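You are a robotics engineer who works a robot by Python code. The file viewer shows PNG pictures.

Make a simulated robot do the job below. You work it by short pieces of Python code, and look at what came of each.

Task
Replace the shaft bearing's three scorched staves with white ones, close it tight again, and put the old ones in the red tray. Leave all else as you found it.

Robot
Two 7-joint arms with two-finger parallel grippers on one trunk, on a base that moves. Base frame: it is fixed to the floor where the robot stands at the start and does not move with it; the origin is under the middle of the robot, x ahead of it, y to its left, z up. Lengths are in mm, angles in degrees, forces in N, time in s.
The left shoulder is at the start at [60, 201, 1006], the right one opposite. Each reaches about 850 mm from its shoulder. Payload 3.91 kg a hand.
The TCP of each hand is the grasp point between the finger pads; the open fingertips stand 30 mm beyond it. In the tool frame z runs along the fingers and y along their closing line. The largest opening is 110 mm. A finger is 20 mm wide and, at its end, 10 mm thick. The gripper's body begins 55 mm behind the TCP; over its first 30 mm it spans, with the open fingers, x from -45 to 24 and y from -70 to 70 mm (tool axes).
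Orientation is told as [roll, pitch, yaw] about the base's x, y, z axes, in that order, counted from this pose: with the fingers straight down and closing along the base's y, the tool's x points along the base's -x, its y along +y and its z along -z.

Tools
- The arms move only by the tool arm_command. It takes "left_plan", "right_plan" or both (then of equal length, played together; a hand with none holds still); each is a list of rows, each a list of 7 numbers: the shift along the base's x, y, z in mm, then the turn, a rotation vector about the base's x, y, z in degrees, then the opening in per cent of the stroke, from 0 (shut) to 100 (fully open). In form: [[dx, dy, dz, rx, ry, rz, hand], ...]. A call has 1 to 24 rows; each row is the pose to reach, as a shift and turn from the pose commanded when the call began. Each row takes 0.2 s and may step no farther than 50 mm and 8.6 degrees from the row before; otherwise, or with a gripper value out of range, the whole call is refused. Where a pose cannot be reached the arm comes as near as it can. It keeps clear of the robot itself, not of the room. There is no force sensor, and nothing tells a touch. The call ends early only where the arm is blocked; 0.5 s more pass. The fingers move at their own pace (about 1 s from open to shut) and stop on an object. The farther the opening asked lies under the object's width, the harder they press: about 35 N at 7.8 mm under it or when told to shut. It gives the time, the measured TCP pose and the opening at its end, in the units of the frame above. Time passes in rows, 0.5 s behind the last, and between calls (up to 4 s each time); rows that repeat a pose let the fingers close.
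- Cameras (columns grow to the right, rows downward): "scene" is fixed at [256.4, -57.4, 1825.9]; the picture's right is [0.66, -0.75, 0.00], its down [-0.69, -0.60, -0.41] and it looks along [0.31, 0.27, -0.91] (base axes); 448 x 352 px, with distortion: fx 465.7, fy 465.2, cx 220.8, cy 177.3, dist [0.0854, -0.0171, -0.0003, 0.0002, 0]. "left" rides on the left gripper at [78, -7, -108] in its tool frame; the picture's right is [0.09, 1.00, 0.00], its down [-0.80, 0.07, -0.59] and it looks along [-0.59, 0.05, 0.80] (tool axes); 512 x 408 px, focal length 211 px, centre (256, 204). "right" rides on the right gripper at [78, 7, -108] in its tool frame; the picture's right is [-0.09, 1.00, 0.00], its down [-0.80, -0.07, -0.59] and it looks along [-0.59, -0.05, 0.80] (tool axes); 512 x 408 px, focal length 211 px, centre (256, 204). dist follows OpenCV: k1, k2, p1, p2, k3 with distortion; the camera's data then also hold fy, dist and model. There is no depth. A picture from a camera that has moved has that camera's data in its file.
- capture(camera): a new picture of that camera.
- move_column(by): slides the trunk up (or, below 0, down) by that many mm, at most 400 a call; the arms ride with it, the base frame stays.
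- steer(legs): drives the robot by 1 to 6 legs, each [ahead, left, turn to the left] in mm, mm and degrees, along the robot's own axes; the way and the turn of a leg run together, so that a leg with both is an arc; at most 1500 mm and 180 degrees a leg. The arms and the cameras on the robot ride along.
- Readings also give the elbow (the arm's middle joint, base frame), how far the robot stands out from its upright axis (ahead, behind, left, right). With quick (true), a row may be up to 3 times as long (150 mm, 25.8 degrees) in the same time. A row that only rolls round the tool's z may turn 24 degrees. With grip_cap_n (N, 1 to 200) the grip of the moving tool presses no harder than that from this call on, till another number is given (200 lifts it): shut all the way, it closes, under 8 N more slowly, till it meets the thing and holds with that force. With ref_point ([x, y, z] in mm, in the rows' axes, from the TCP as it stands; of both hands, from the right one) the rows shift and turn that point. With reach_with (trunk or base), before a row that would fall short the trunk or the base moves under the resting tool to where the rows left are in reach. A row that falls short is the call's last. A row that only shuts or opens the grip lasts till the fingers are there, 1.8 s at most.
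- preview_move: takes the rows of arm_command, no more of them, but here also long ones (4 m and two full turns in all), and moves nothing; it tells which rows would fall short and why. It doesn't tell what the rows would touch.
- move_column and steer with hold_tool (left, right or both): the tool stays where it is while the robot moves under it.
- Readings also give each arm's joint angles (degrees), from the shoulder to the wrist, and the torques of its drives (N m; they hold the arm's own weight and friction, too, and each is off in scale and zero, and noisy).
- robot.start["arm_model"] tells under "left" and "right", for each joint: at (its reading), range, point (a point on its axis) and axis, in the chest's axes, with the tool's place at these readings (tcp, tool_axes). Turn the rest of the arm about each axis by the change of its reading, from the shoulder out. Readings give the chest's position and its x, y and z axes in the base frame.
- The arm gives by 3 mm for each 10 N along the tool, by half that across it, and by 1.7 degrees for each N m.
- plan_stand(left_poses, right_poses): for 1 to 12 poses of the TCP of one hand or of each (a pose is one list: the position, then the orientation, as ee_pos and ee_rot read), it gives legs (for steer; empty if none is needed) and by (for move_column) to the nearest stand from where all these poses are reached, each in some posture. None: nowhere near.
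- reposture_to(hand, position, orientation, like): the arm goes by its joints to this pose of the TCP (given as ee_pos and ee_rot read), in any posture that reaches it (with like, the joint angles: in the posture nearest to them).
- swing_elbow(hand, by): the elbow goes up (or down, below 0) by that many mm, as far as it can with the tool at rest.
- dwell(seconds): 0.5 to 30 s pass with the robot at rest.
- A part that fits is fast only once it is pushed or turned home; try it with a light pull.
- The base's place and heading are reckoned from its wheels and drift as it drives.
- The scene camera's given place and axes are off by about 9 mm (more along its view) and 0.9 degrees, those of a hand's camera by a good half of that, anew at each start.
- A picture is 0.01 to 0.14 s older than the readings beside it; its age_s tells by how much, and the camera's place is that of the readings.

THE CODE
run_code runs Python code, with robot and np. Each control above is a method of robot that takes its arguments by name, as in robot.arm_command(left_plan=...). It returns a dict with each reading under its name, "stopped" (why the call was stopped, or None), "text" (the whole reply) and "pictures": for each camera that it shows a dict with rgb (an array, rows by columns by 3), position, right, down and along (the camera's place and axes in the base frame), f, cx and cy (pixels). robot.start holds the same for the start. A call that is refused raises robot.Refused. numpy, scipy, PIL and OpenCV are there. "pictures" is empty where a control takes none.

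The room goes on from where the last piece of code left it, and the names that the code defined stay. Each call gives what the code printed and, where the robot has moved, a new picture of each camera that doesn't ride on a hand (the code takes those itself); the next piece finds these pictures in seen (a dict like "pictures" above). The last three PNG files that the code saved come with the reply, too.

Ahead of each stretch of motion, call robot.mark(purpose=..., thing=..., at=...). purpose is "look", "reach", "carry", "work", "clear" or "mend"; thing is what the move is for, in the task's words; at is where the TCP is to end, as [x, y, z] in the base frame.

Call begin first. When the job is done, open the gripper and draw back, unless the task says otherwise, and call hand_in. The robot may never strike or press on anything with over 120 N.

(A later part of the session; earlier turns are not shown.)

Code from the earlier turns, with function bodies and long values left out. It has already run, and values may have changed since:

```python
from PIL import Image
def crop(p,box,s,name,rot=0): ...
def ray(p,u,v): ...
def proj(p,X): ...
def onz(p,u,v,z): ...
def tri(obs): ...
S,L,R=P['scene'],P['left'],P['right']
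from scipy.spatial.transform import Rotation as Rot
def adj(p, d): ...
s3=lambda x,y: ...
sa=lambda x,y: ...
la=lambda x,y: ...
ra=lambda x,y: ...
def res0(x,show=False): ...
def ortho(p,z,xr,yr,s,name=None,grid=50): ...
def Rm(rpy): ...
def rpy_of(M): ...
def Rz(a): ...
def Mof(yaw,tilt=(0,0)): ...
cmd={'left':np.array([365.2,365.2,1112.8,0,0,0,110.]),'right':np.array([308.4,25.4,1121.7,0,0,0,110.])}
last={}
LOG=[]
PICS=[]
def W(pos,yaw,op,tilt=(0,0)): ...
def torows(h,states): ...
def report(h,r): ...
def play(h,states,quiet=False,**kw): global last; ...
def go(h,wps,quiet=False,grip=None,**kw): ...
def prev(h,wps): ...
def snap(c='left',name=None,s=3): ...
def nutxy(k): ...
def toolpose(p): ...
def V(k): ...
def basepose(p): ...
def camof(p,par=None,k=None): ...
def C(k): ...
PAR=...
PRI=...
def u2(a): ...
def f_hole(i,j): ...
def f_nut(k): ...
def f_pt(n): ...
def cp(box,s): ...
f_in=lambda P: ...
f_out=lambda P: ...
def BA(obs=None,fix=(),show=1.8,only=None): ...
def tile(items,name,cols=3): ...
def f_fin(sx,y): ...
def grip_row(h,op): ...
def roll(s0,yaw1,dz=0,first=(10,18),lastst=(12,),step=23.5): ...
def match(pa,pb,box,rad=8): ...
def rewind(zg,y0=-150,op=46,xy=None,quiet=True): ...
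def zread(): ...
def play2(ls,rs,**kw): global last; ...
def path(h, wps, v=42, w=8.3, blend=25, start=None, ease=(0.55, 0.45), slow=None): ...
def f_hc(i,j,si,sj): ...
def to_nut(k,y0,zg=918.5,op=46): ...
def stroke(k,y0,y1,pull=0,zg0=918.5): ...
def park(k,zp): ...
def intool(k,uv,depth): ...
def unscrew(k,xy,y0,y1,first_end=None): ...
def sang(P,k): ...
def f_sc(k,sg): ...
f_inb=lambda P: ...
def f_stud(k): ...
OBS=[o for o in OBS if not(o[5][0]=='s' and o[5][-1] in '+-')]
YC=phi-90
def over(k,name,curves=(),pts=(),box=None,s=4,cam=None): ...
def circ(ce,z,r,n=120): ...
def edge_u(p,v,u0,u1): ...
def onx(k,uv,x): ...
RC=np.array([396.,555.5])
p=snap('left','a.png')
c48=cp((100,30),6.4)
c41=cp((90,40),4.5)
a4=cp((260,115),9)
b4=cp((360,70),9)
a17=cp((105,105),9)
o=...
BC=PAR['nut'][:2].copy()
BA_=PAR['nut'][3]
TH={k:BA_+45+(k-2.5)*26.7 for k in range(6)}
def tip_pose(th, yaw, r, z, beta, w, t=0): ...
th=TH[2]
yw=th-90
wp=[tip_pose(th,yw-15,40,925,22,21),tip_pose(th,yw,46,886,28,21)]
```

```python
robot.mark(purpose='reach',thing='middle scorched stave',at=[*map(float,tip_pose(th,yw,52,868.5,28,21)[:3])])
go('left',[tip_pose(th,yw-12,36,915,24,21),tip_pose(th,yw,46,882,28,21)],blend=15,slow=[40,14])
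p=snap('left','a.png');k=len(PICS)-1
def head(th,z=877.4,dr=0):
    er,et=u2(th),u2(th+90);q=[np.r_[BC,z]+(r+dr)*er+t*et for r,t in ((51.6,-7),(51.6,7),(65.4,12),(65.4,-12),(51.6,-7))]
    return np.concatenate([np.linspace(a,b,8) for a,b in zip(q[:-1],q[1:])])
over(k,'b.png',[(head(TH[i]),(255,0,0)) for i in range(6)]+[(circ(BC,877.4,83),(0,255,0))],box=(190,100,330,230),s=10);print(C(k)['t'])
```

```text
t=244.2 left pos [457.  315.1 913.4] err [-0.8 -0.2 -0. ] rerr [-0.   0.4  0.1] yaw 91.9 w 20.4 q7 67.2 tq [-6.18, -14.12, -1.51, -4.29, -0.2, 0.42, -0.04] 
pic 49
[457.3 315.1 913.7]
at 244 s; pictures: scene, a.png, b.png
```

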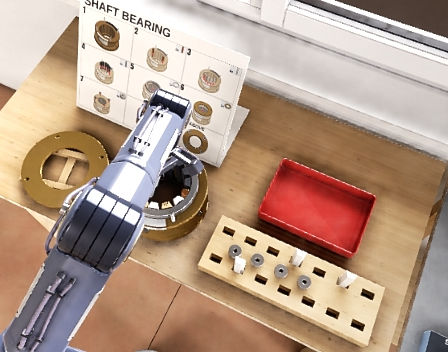

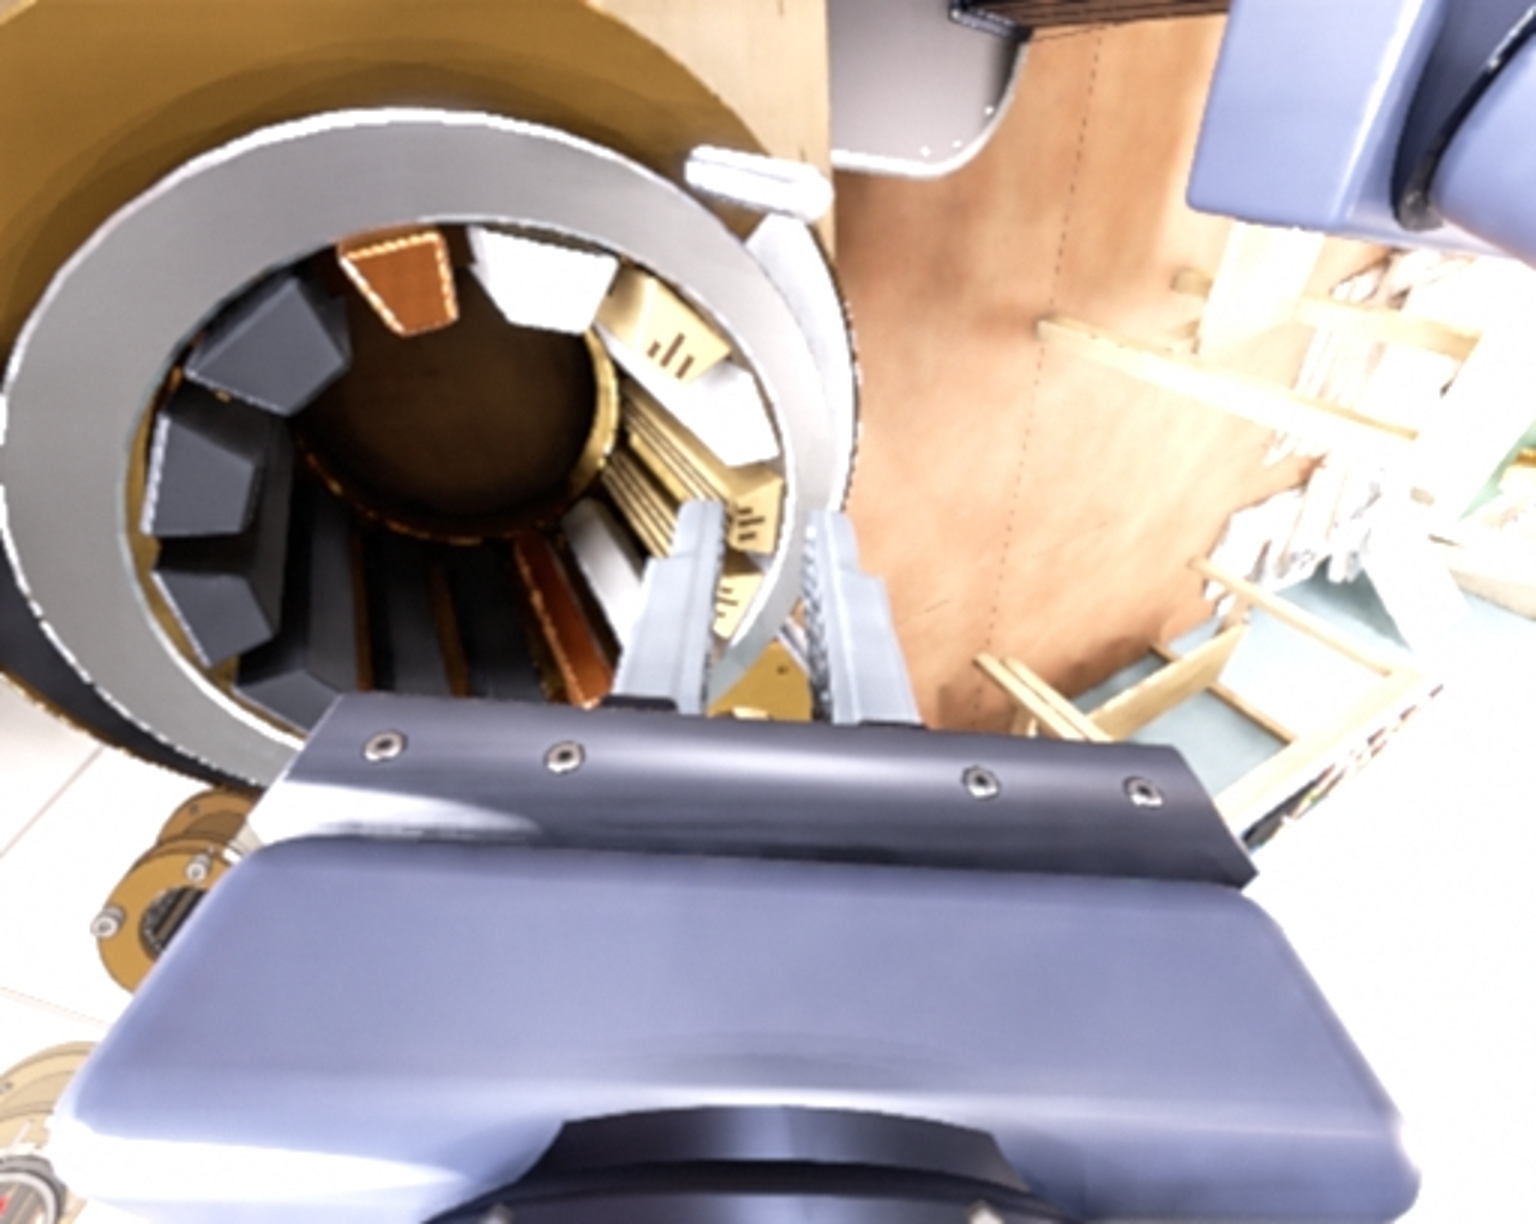

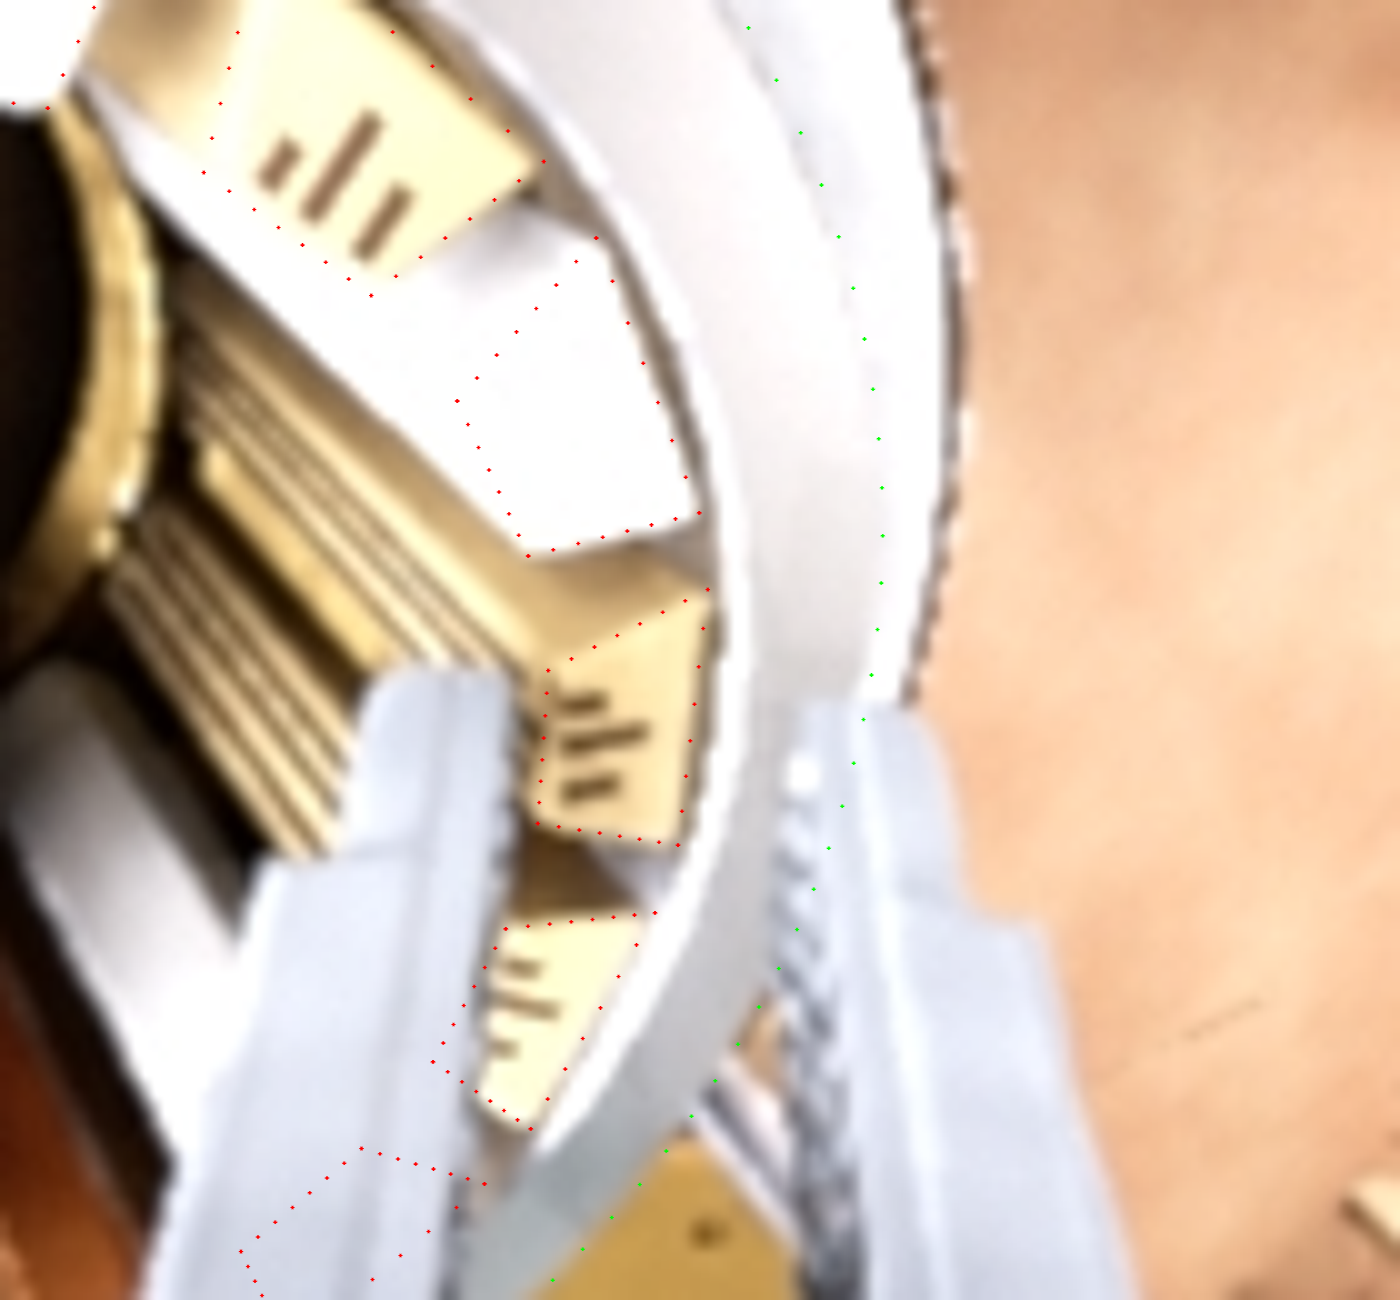

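```python
robot.mark(purpose='work',thing='middle scorched stave, slide up out of the ring',at=[*map(float,tip_pose(th,yw,55.3,885,28,21)[:3])])
go('left',[tip_pose(th,yw,47.5,869,28,21),tip_pose(th,yw,55.3,868.6,28,21)],blend=2.5,slow=[7,3.5])
p1=snap('left');p1['free']=False
go('left',[tip_pose(th,yw,55.3,885,28,21)],v=4)
p2=snap('left');p2['free']=False
tile([(p1,(205,125,295,215),8),(p2,(205,125,295,215),8)],'a.png',2)
```

```text
t=245.5 left pos [450.7 314.5 901.5] err [ 2.2 -0.5  1.5] rerr [ 0.  -0.1  0. ] yaw 91.9 w 21.3 q7 66.9 tq [-6.09, -12.8, -1.59, -2.13, -0.36, 1.64, 0.04] 
pic 50
t=247.1 left pos [448.1 314.8 917. ] err [-0.4 -0.2  0.6] rerr [-0.   0.2  0. ] yaw 91.9 w 20.5 q7 67.1 tq [-6.47, -13.47, -1.89, -4.28, -0.3, 0.57, 0.03] 
pic 51
at 247 s; pictures: scene, a.png
```

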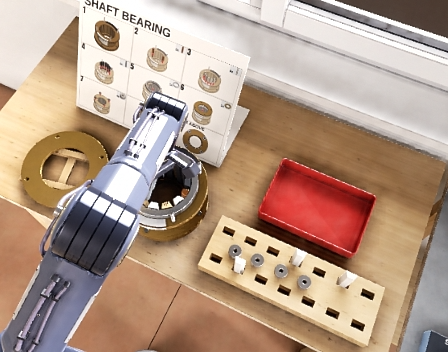

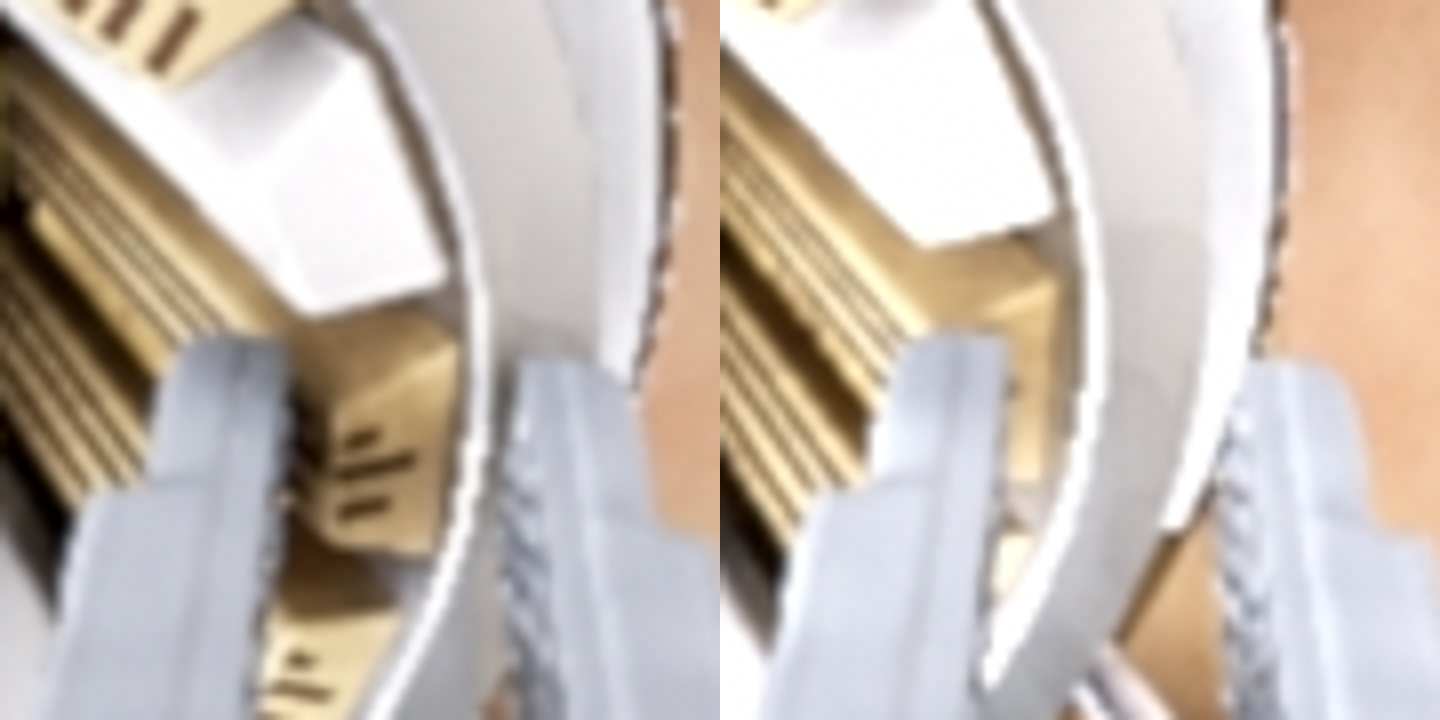

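```python
AM=robot.start['arm_model']
def fk(h,q,r):
    m=AM[h];pts=[np.array(p,float) for p in m['point']];ax=[np.array(a,float)/np.linalg.norm(a) for a in m['axis']];tcp=np.array(m['tcp'],float)
    for i in range(7):
        Rr=Rot.from_rotvec(ax[i]*np.radians(q[i]-m['at'][i])).as_matrix()
        for j in range(i+1,7): pts[j]=pts[i]+Rr@(pts[j]-pts[i]);ax[j]=Rr@ax[j]
        tcp=pts[i]+Rr@(tcp-pts[i])
    o=np.array(r['chest position']);return [p+o for p in pts],ax,tcp+o
def wrench(r,r0,h='left',off=np.zeros(3)):
    pts,ax,tcp=fk(h,r[h+'_joint angles'],r)
    J=np.array([np.r_[np.cross(a,(tcp+off-p)/1000),a] for p,a in zip(pts,ax)])
    d=np.array(r[h+'_joint torques'])-r0[h+'_joint torques'];w=1/np.array([.6,.8,.5,.5,.15,.15,.06])
    F=np.linalg.lstsq(J[:,:3]*w[:,None],d*w,rcond=None)[0]
    return F
r49,r50,r51=[l[2] for l in LOG[-3:]]
print('press force by the hand',wrench(r50,r49),wrench(r50,r51))
ims=[over(k,None,[(head(TH[i]),(255,0,0)) for i in (1,2,3)],box=(205,125,295,215),s=8) for k in (50,51)]
Image.fromarray(np.hstack(ims)).save('a.png')
for k in (50,51):
    c=C(k);X=c['t']+c['M']@[0,-10.5,30];Y=c['t']+c['M']@[0,10.5,30];print(np.hypot(*(X[:2]-BC)),X[2],np.hypot(*(Y[:2]-BC)),Y[2])
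```

```text
press force by the hand [-6.4 -1.8 -0.2] [-5.8 -1.9 -0.7]
52.84120499725516 869.2336110482505 71.39289056061018 879.0676362175357
56.06234248072701 885.1086693814402 74.56424210635936 895.0433562819854
at 247 s; pictures: a.png
```

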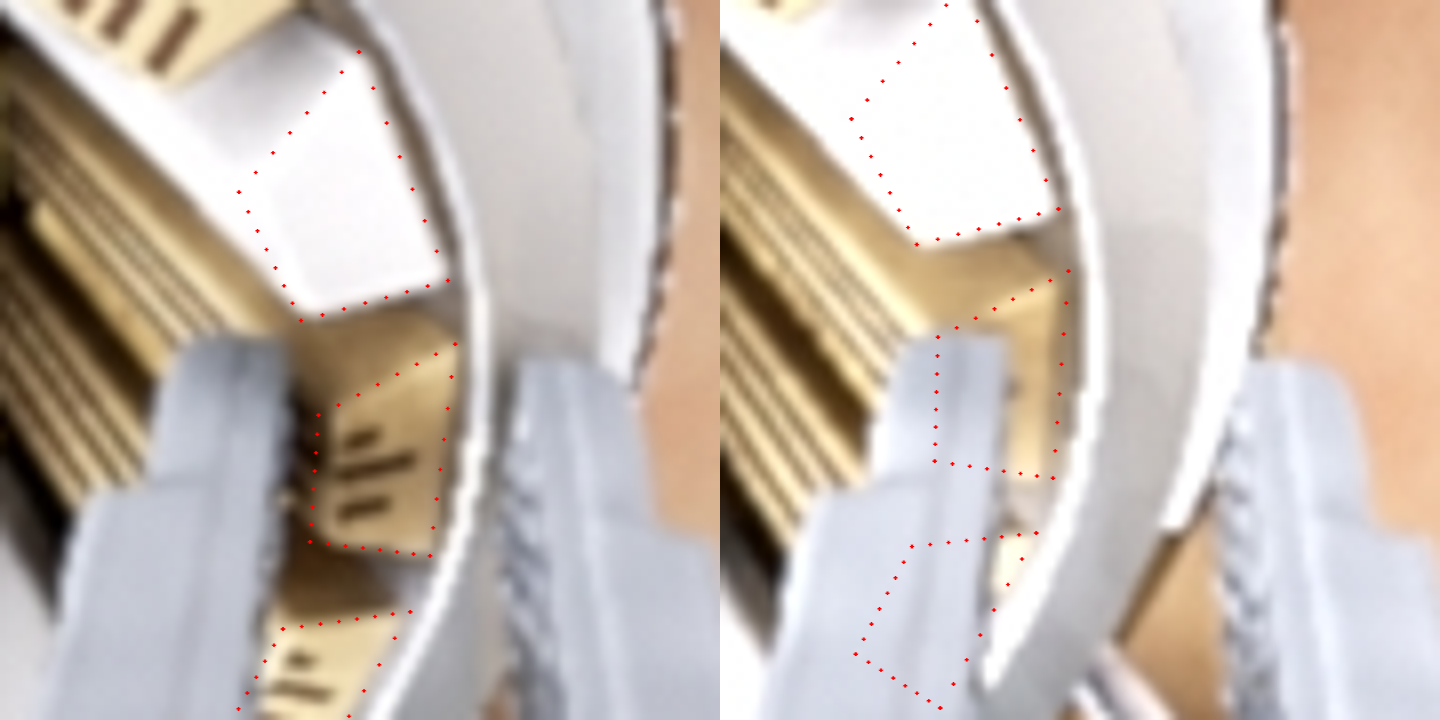

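```python
robot.mark(purpose='mend',thing='middle scorched stave, slide up out of the ring',at=[*map(float,tip_pose(th,yw,52,877,28,21)[:3])])
go('left',[tip_pose(th,yw,47,884,28,21),tip_pose(th,yw,47.5,868,28,21),tip_pose(th,yw,62,867,28,21)],blend=[4,2.5],slow=[7,7,4])
p1=snap('left');p1['free']=False;print(wrench(last,r49))
go('left',[tip_pose(th,yw,62,874.5,28,21)],v=2.5)
p2=snap('left');p2['free']=False;print(wrench(last,r49))
def tips(k,w=None):
    c=C(k);w=PICS[k]['w'];out=[]
    for sg in (-1,1):
        X=c['t']+c['M']@[0,sg*w/2,30];out+=[round(float(np.hypot(*(X[:2]-BC))),1),round(float(X[2]),1)]
    return out
n=len(PICS)
ims=[over(k,None,[(head(TH[i]),(255,0,0)) for i in (1,2,3)],box=(205,125,295,215),s=8) for k in (n-2,n-1)]
Image.fromarray(np.hstack(ims)).save('a.png');print(tips(n-2),tips(n-1))
```

```text
t=248.8 left pos [448.2 313.3 901.5] err [ 6.3 -1.5  3.1] rerr [ 0.  -1.3 -0.4] yaw 91.9 w 22.6 q7 66.9 tq [-3.01, -10.9, -3.09, 2.5, -1.9, 3.93, -0.03] 
pic 52
[-21.1   0.3  -0.8]
t=249.9 left pos [447.1 313.5 904.6] err [ 5.2 -1.3 -1.3] rerr [ 0.  -1.6 -0.3] yaw 91.9 w 23.5 q7 67.0 tq [-4.97, -13.49, -3.16, 1.56, -1.92, 5.09, 0.04] 
pic 53
[-22.4  -2.    8.3]
[54.5, 869.5, 74.7, 879.6] [53.8, 872.8, 74.9, 883.3]
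at 250 s; pictures: scene, a.png
```

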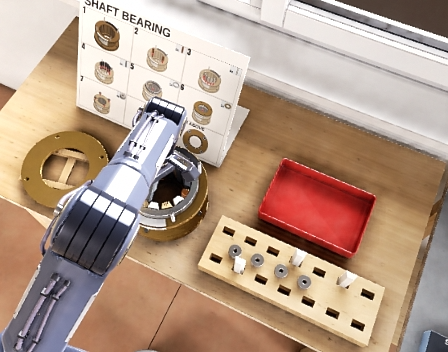

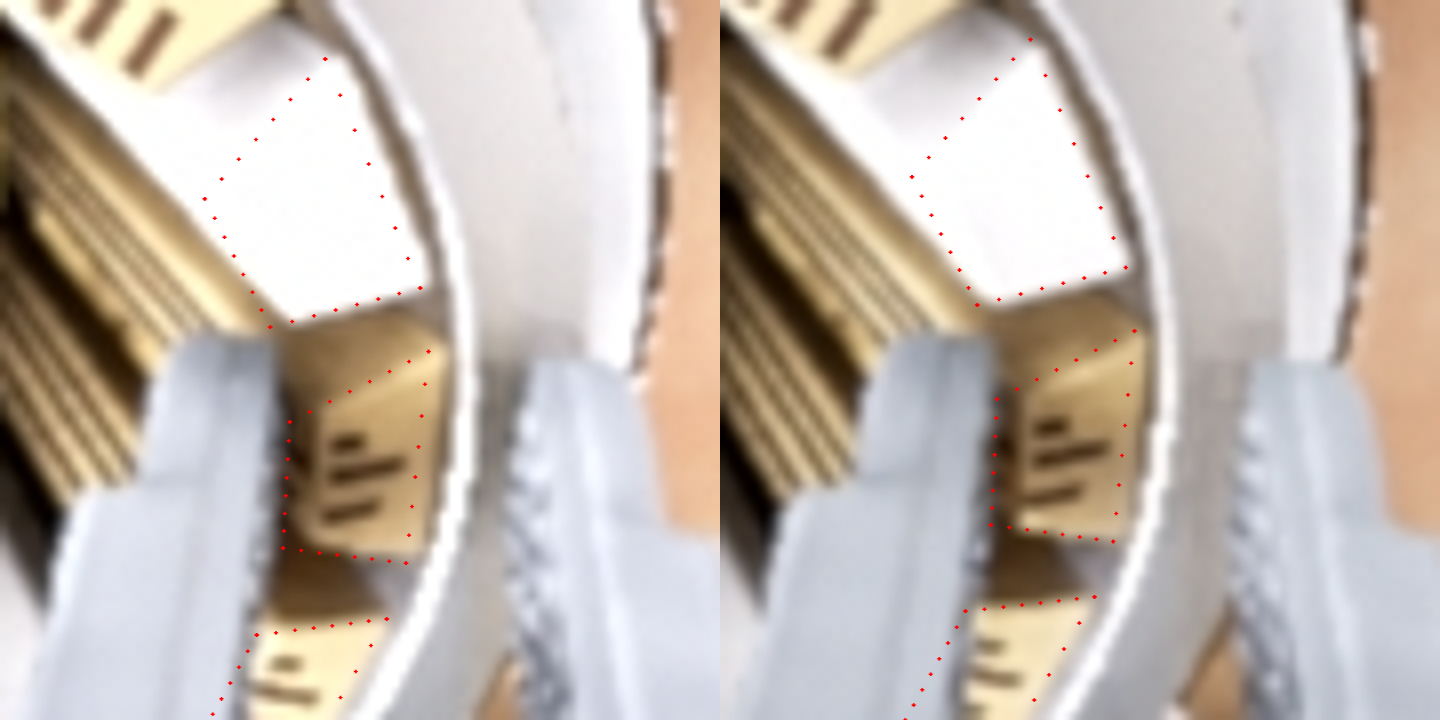

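```python
robot.mark(purpose='mend',thing='middle scorched stave, ease off',at=[470.,300.,965.])
go('left',[tip_pose(th,yw,47,873,28,21),tip_pose(th,yw,40,900,22,21),W([482,290,975],yw-45,60)],blend=[3,15],slow=[6,18,35])
cR,cS,cL=C('R'),C('S'),C(0)
print('right legs feet',onz(cR,590/3,388/3,0),onz(cR,657/3,362/3,0),onz(cR,210/3,545/3,0))
print('left leg foot',onz(cS,*s3(228,742),0),onz(cR,1207/3,155/3,0))
print('base outline',[onz(cR,u/3,v/3,230) for u,v in ((540,60),(570,130),(640,168),(850,150),(920,100),(942,20))])
c1_=C(1);print([onz(c1_,u/3,v/3,230) for u,v in ((205,270),(270,200),(520,265),(590,350),(590,500),(500,575))])
ortho(cR,0,(-100,900),(-600,900),.9,'a.png',grid=100);
RCc=np.array([396.,555.5]);PH=BA_+90
def vpose(ce,ph,r,z,w=60,toe=0):
    er=u2(ph);return W(np.r_[ce,z]+r*er,(ph%360)-180,w,-toe*np.array([er[1],-er[0]]))
def p6(s): return [*map(float,s[:3]),*map(float,rpy_of(Mof(s[3],s[4:6])))]
lp=[vpose(BC,PH-180,88,895),vpose(RCc,PH-180,88,813),W([606,-122,875],105,0),W([396,555,805],15,0),W([420,362,918],0,0),W([578,272,918],0,0)]
rp=[vpose(BC,PH,88,895),vpose(RCc,PH,88,813),vpose(RCc,PH,88,950)]
print(robot.plan_stand(left_poses=[p6(s) for s in lp],right_poses=[p6(s) for s in rp])['text'])
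```

```text
t=253.0 left pos [481.6 289.1 975.4] err [-0.4 -0.9  0.4] rerr [0.2 0.2 0.2] yaw 46.9 w 59.8 q7 33.9 tq [-4.61, -9.43, 0.27, -5.7, 0.01, 0.07, -0.01] 
right legs feet [ 573.8 -347.3    0. ] [ 537.1 -209.9    0. ] [  843.9 -1288.9     0. ]
left leg foot [289.8 713.9   0. ] [300.1 714.5   0. ]
base outline [array([ 123.3, -239.4,  230. ]), array([ 192. , -221.6,  230. ]), array([ 238.3, -141.4,  230. ]), array([242.6, 130.6, 230. ]), array([200., 217., 230.]), array([128.9, 238.5, 230. ])]
[array([-246.5,  131.6,  230. ]), array([-154.5,  232.7,  230. ]), array([131.6, 240.7, 230. ]), array([225.6, 161.9, 230. ]), array([248. , -61.4, 230. ]), array([ 116.5, -241.2,  230. ])]
legs: [[225.0, 75.0, 0.0], [0.0, 0.0, 30.0]]
by: 100.0
at 253 s; pictures: scene, a.png
```

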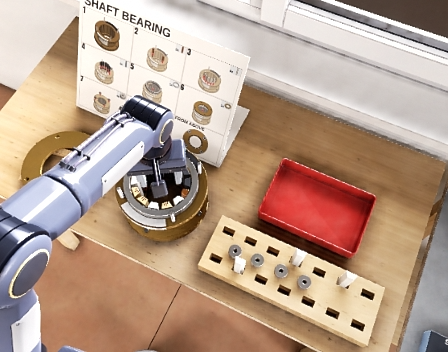

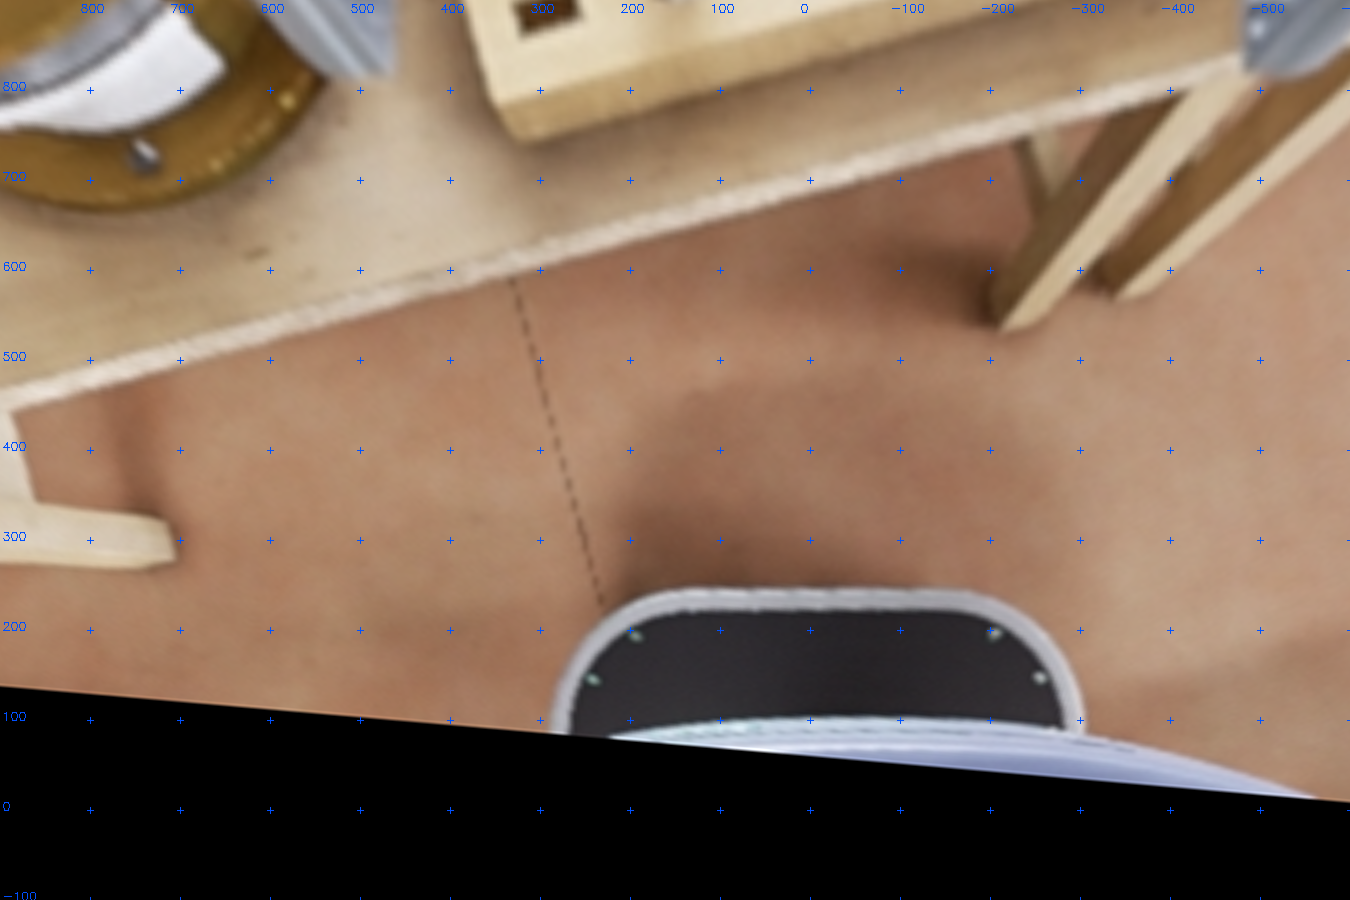

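```python
def rel(s,st):
    s=s.copy();Rr=Rz(-st[2])[:2,:2];s[:2]=Rr@(s[:2]-np.array(st[:2]));s[3]-=st[2];s[4:6]=Rr@s[4:6];return s
def prev2(ls,rs):
    return robot.preview_move(left_plan=torows('left',ls),right_plan=torows('right',rs))['text']
for st in [(106,70,12),(130,70,15),(150,70,18)]:
    print('STAND',st)
    ls=[vpose(BC,PH-180,100,960),vpose(BC,PH-180,88,895),vpose(BC,PH-180,88,950),vpose(RCc,PH-180,88,950),vpose(RCc,PH-180,88,813)]
    rs=[vpose(BC,PH,100,960),vpose(BC,PH,88,895),vpose(BC,PH,88,950),vpose(RCc,PH,88,950),vpose(RCc,PH,88,813)]
    print(prev2([rel(s,st) for s in ls],[rel(s,st) for s in rs]))
    ls=[W([445,315,990],90,0),W([445,315,893],90,0),W([606,-122,990],105,0),W([606,-122,878],105,0),W([547,-57,830],15,0),W([420,362,918],0,0),W([420,362,918],170,0),W([420,362,918],0,0),W([420,362,918],-150,0)]
    print(robot.preview_move(left_plan=torows('left',[rel(s,st) for s in ls]))['text'])
```

```text
STAND (106, 70, 12)
every row is in reach
left hand would fall short: row 3 (row 3: joint 4 at its end (1 is at the shoulder); short by 4.0 mm and 0.0 degrees; another posture of the arm reaches the last pose; with reach_with the robot looks for a place from which the rows are in reach)
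STAND (130, 70, 15)
every row is in reach
every row is in reach
STAND (150, 70, 18)
every row is in reach
left hand would fall short: row 3, 4 (row 3: the arm would meet the other arm; short by 91.0 mm and 3.0 degrees; another posture of the arm reaches the last pose; with reach_with the robot looks for a place from which the rows are in reach)
at 253 s; pictures: scene
```

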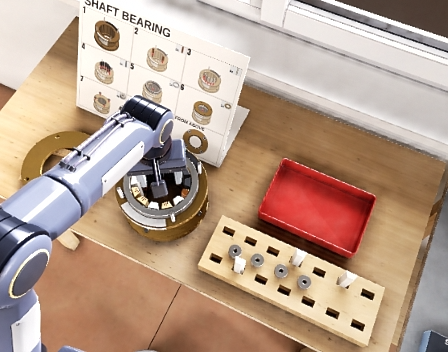

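```python
st=(130,62,13)
def vpose(ce,ph,r,z,w=60,toe=0,inward=False):
    er=u2(ph);y=(ph%360)-180
    if inward: y+=180
    return W(np.r_[ce,z]+r*er,y,w,-toe*np.array([er[1],-er[0]]))
PL,PRr=PH-180,PH
ls=[vpose(BC,PL,100,960,inward=True),vpose(BC,PL,78,895,inward=True),vpose(BC,PL,78,950,inward=True),vpose(RCc,PL,78,950,inward=True),vpose(RCc,PL,78,813,inward=True)]
rs=[vpose(BC,PRr,100,960),vpose(BC,PRr,78,895),vpose(BC,PRr,78,950),vpose(RCc,PRr,78,950),vpose(RCc,PRr,78,813)]
print('camera inward:',prev2([rel(s,st) for s in ls],[rel(s,st) for s in rs]))
o0=np.array(last['robot x, y, heading'])
robot.mark(purpose='reach',thing='steel ring of the shaft bearing, stand for both hands',at=[535.,453.,975.])
r=robot.steer(legs=[[136,47,13]]);last=r
print(r['text'])
```

```text
camera inward: every row is in reach
t: 254.7
left_ee_pos: [541.3, 453.0, 974.6]
left_ee_rot: [0.2, 0.1, 60.1]
left_gripper_width: 59.8
left_joint angles: [-29.8, 29.6, -47.1, 88.8, 1.7, 65.6, 33.9]
left_joint torques: [-4.86, -9.11, 0.42, -5.59, 0.01, 0.08, 0.01]
left_elbow: [284.8, 328.8, 1311.3]
right_ee_pos: [477.0, -138.3, 1119.5]
right_ee_rot: [-0.1, 0.2, 12.9]
right_gripper_width: 110.0
right_joint angles: [-37.1, -14.9, -19.7, 104.5, -24.1, 95.8, 17.1]
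right_joint torques: [-1.4, 1.03, 1.98, -8.07, 0.0, 0.02, 0.03]
right_elbow: [208.5, -293.9, 1296.4]
trunk travel left (down, up): [-449.0, 141.0]
robot x, y, heading: [134.3, 61.9, 13.0]
stands out: [540.0, 287.0, 345.0, 436.0]
chest position: [137.9, 62.7, 1005.6]
chest axes: [[0.9747, 0.2237, -0.0017], [-0.2237, 0.9747, 0.0001], [0.0016, 0.0003, 1.0]]
at 255 s; pictures: scene
```

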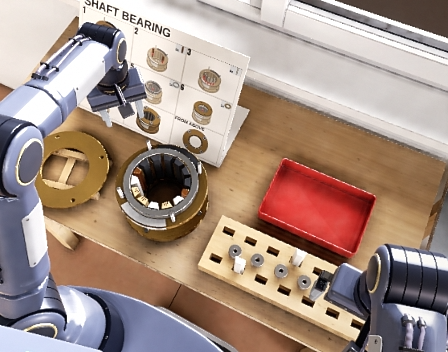

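```python
for p in list(PICS)+[S,R]: p['era']=0
cmd['left']=np.array([541.1,452.7,975.,yw-45+12.95,0,0,60]);cmd['right']=np.array([477.4,-138.2,1119.9,12.95,0,0,110])
_camof=camof
PAR['odo']=np.zeros(4);PRI['odo']=(np.zeros(4),[6,6,.7,.7])
def camof(p,par=None,k=None):
    par=PAR if par is None else par
    c=_camof(p,par,k)
    if p['cam']=='scene' or p.get('era')==0:
        o=par['odo'];Rr=Rz(o[3]);ce=np.array([499.,317,0]);c=dict(c)
        for n in ('position','t'):
            if n in c: c[n]=Rr@(c[n]-ce)+ce+o[:3]
        for n in ('right','down','along','M'):
            if n in c: c[n]=Rr@c[n]
    return c
pl=snap('left');pr=snap('right');kl,kr=len(PICS)-2,len(PICS)-1
def model():
    cv=[(head(TH[i]),(255,0,0)) for i in range(6)]+[(circ(BC,877.4,83),(0,255,0)),(circ(BC,877.4,68),(0,255,0))]+[(circ(f_nut(i)(PAR),PAR['stud'][0],4,12),(0,0,255)) for i in range(4)]
    cv+=[(np.array([f_hc(i,j,a,b)(PAR) for a in(-1,1) for b in (-1,1)]),(0,0,255)) for i in (0,1) for j in range(7)]
    return cv
over(kl,'a.png',model(),box=(0,0,400,250),s=3.8);over(kr,'b.png',model(),box=(130,0,512,250),s=4);
```

```text
pic 54
pic 55
at 255 s; pictures: a.png, b.png
```

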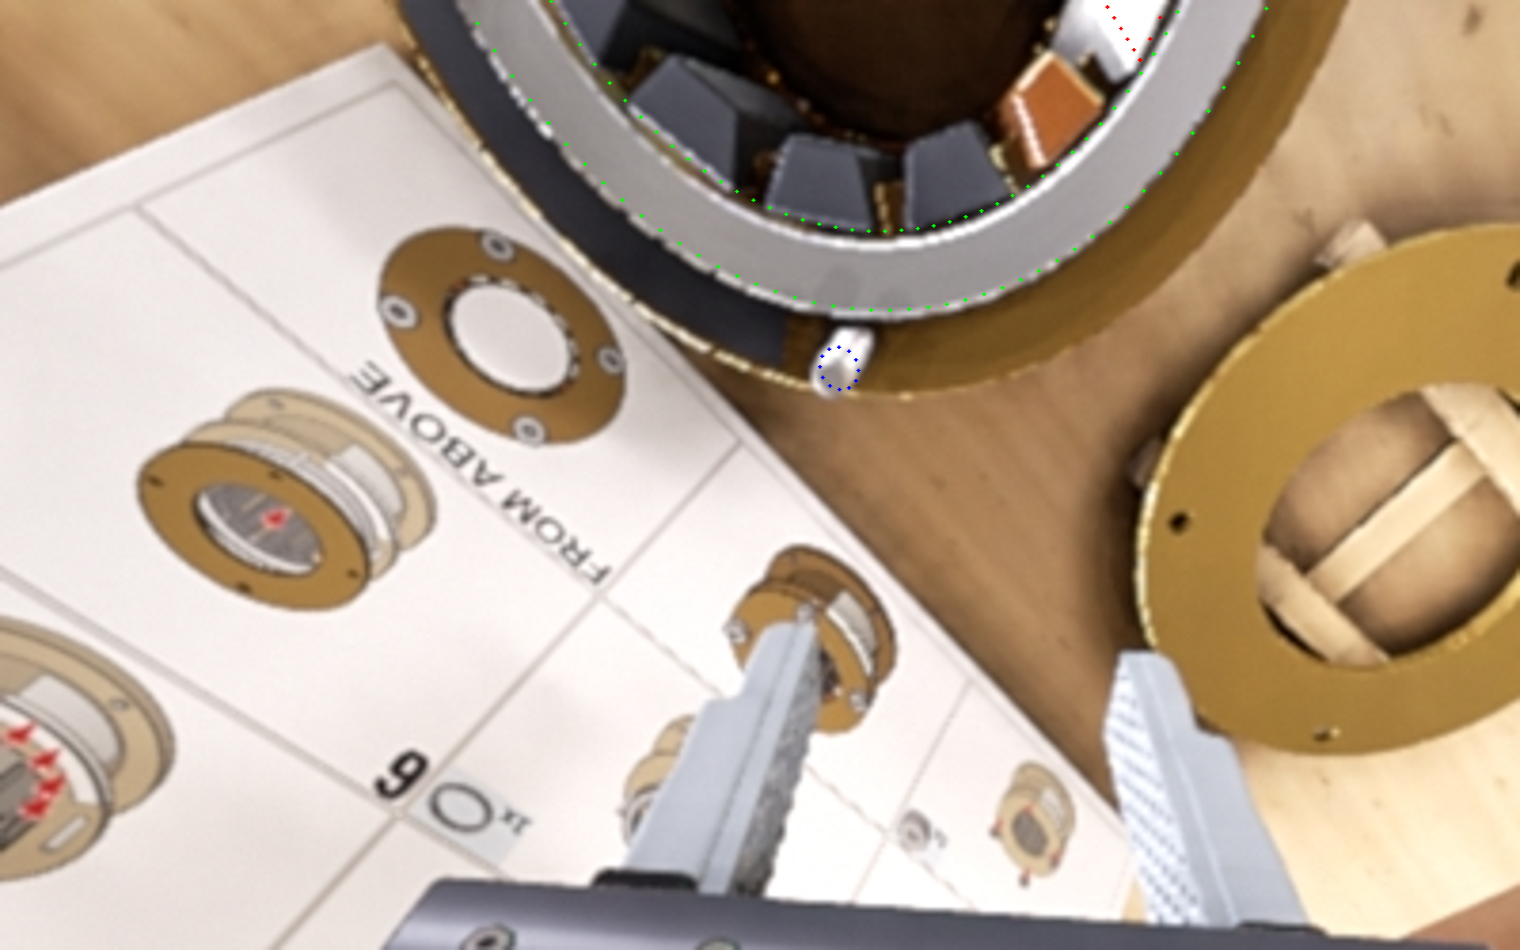

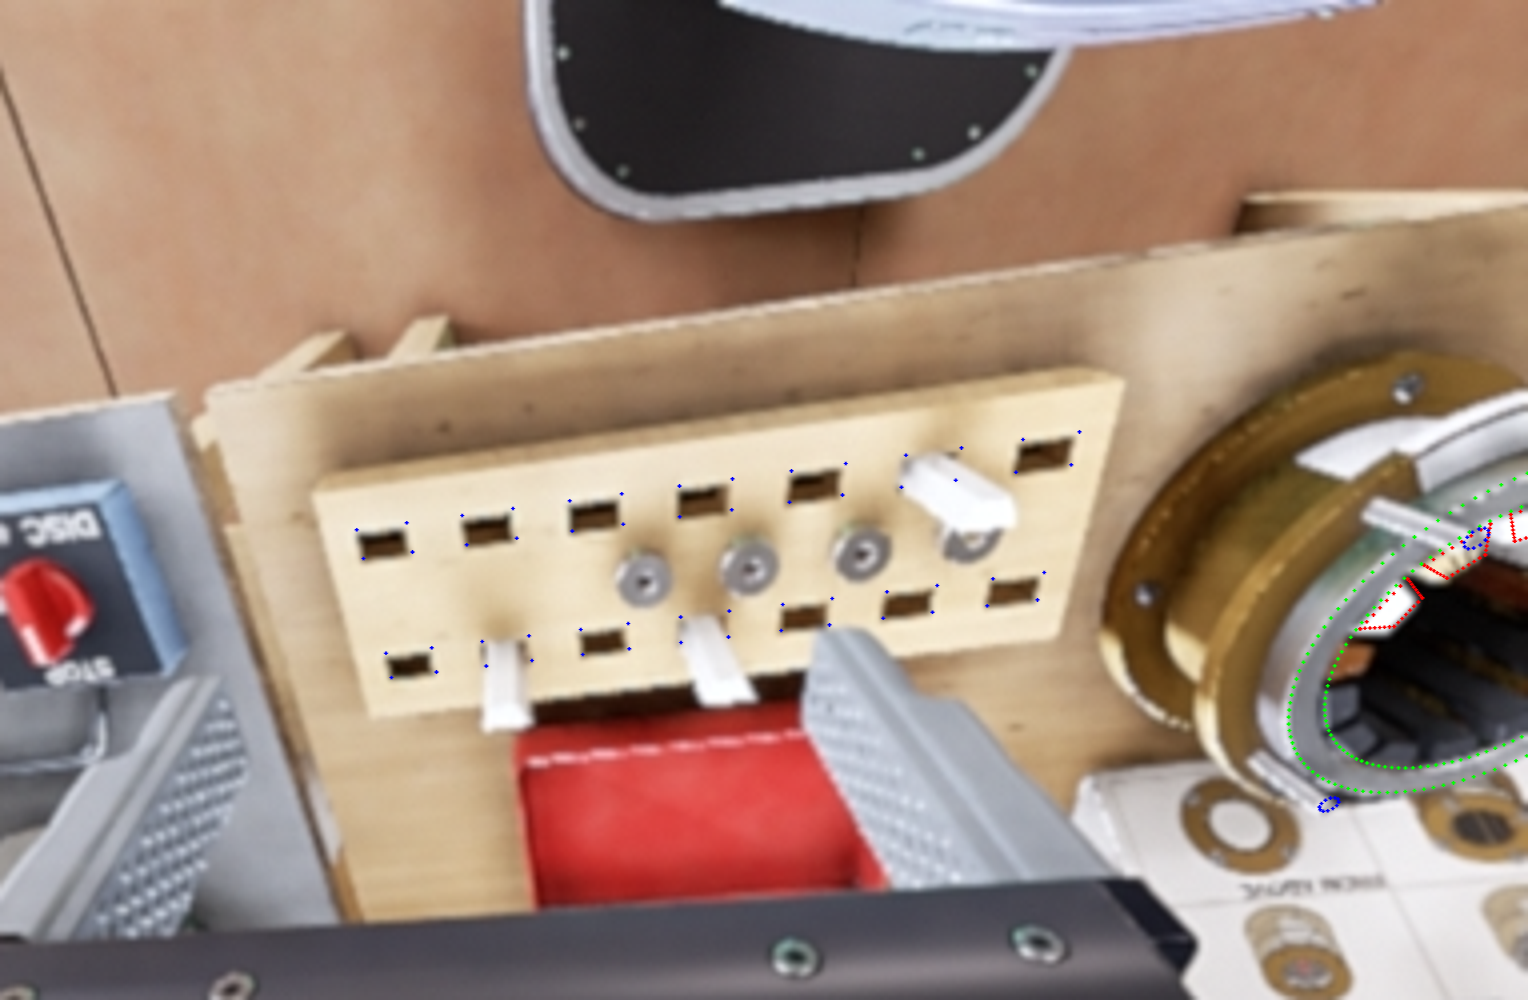

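```python
wl=[vpose(BC,PL,99,938,inward=True)];wr=[W([455,190,1000],52,60),vpose(BC,PRr,99,938)]
print(prev2([wl[0],wl[0]],wr))
rs=path('right',wr,blend=45,slow=[45,25]);ls=path('left',wl,v=8);print(len(ls),len(rs))
robot.mark(purpose='reach',thing='steel ring of the shaft bearing, with both hands',at=[*map(float,vpose(BC,PL,88,894)[:3])])
play2(ls,rs)
pl=snap('left');pr=snap('right');kl,kr=len(PICS)-2,len(PICS)-1
over(kl,'a.png',model(),box=(70,0,440,250),s=4);over(kr,'b.png',model(),box=(70,0,440,250),s=4);
```

```text
every row is in reach
9 12
Traceback (most recent call last):
  File "code65", line 6, in <module>
    play2(ls,rs)
    ~~~~~^^^^^^^
  File "code25", line 11, in play2
    cmd['left']=ls[k-1].copy();cmd['right']=rs[k-1].copy();ls=ls[k:];rs=rs[k:]
                ~~^^^^^
IndexError: list index out of range
at 258 s; pictures: scene
```

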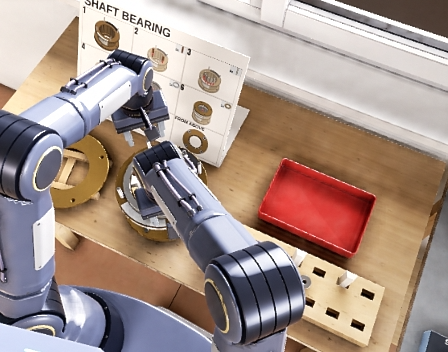

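```python
cmd['left']=ls[-1].copy();cmd['right']=rs[-1].copy()
def play2(ls,rs,**kw):
    global last
    n=max(len(ls),len(rs));ls=list(ls)+[ls[-1]]*(n-len(ls));rs=list(rs)+[rs[-1]]*(n-len(rs))
    while ls:
        k=int(np.ceil(len(ls)/np.ceil(len(ls)/24)))
        r=robot.arm_command(left_plan=torows('left',ls[:k]),right_plan=torows('right',rs[:k]),**kw);last=r
        cmd['left']=ls[k-1].copy();cmd['right']=rs[k-1].copy();ls=ls[k:];rs=rs[k:]
        if r['stopped']: print(r['text']);raise RuntimeError('stopped')
    report('left',r);report('right',r);return r
report('left',last);report('right',last);print(last['text']);R_FREE=last
pl=snap('left');pr=snap('right');kl,kr=len(PICS)-2,len(PICS)-1
over(kl,'a.png',model(),box=(70,0,440,250),s=4);over(kr,'b.png',model(),box=(70,0,440,250),s=4);
```

```text
t=258.1 left pos [548.2 402.1 938.5] err [ 0.1 -0.5  0.5] rerr [0.  0.2 0.3] yaw 60.2 w 59.8 q7 40.0 tq [-4.47, -9.62, 0.28, -5.4, 0.0, 0.11, -0.03] 
t=258.1 right pos [449.2 231.2 937.6] err [-0.7  0.5 -0.4] rerr [-0.2  0.3 -0.2] yaw 60.2 w 59.4 q7 10.7 tq [-4.5, -9.72, 1.19, -6.9, -0.02, -0.05, 0.02] 
t: 258.1
left_ee_pos: [548.2, 402.1, 938.5]
left_ee_rot: [0.2, 0.1, 60.5]
left_gripper_width: 59.8
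left_joint angles: [-33.9, 32.9, -45.3, 94.7, 3.1, 58.7, 40.0]
left_joint torques: [-4.47, -9.62, 0.28, -5.4, 0.0, 0.11, -0.03]
left_elbow: [297.0, 306.0, 1310.8]
right_ee_pos: [449.2, 231.2, 937.6]
right_ee_rot: [0.2, 0.3, 60.0]
right_gripper_width: 59.4
right_joint angles: [-50.0, 40.6, -1.5, 96.7, -14.0, 59.0, 10.7]
right_joint torques: [-4.5, -9.72, 1.19, -6.9, -0.02, -0.05, 0.02]
right_elbow: [360.4, -22.0, 1305.6]
left joints allow a turn about the tool's z of: [240.0, -150.0]
right joints allow a turn about the tool's z of: [210.0, -220.0]
trunk travel left (down, up): [-449.0, 141.0]
robot x, y, heading: [134.1, 61.8, 13.0]
stands out: [536.0, 287.0, 298.0, 298.0]
chest position: [136.7, 64.3, 1004.9]
chest axes: [[0.9747, 0.2234, -0.0018], [-0.2234, 0.9747, -0.0006], [0.0016, 0.001, 1.0]]
pic 56
pic 57
at 258 s; pictures: a.png, b.png
```

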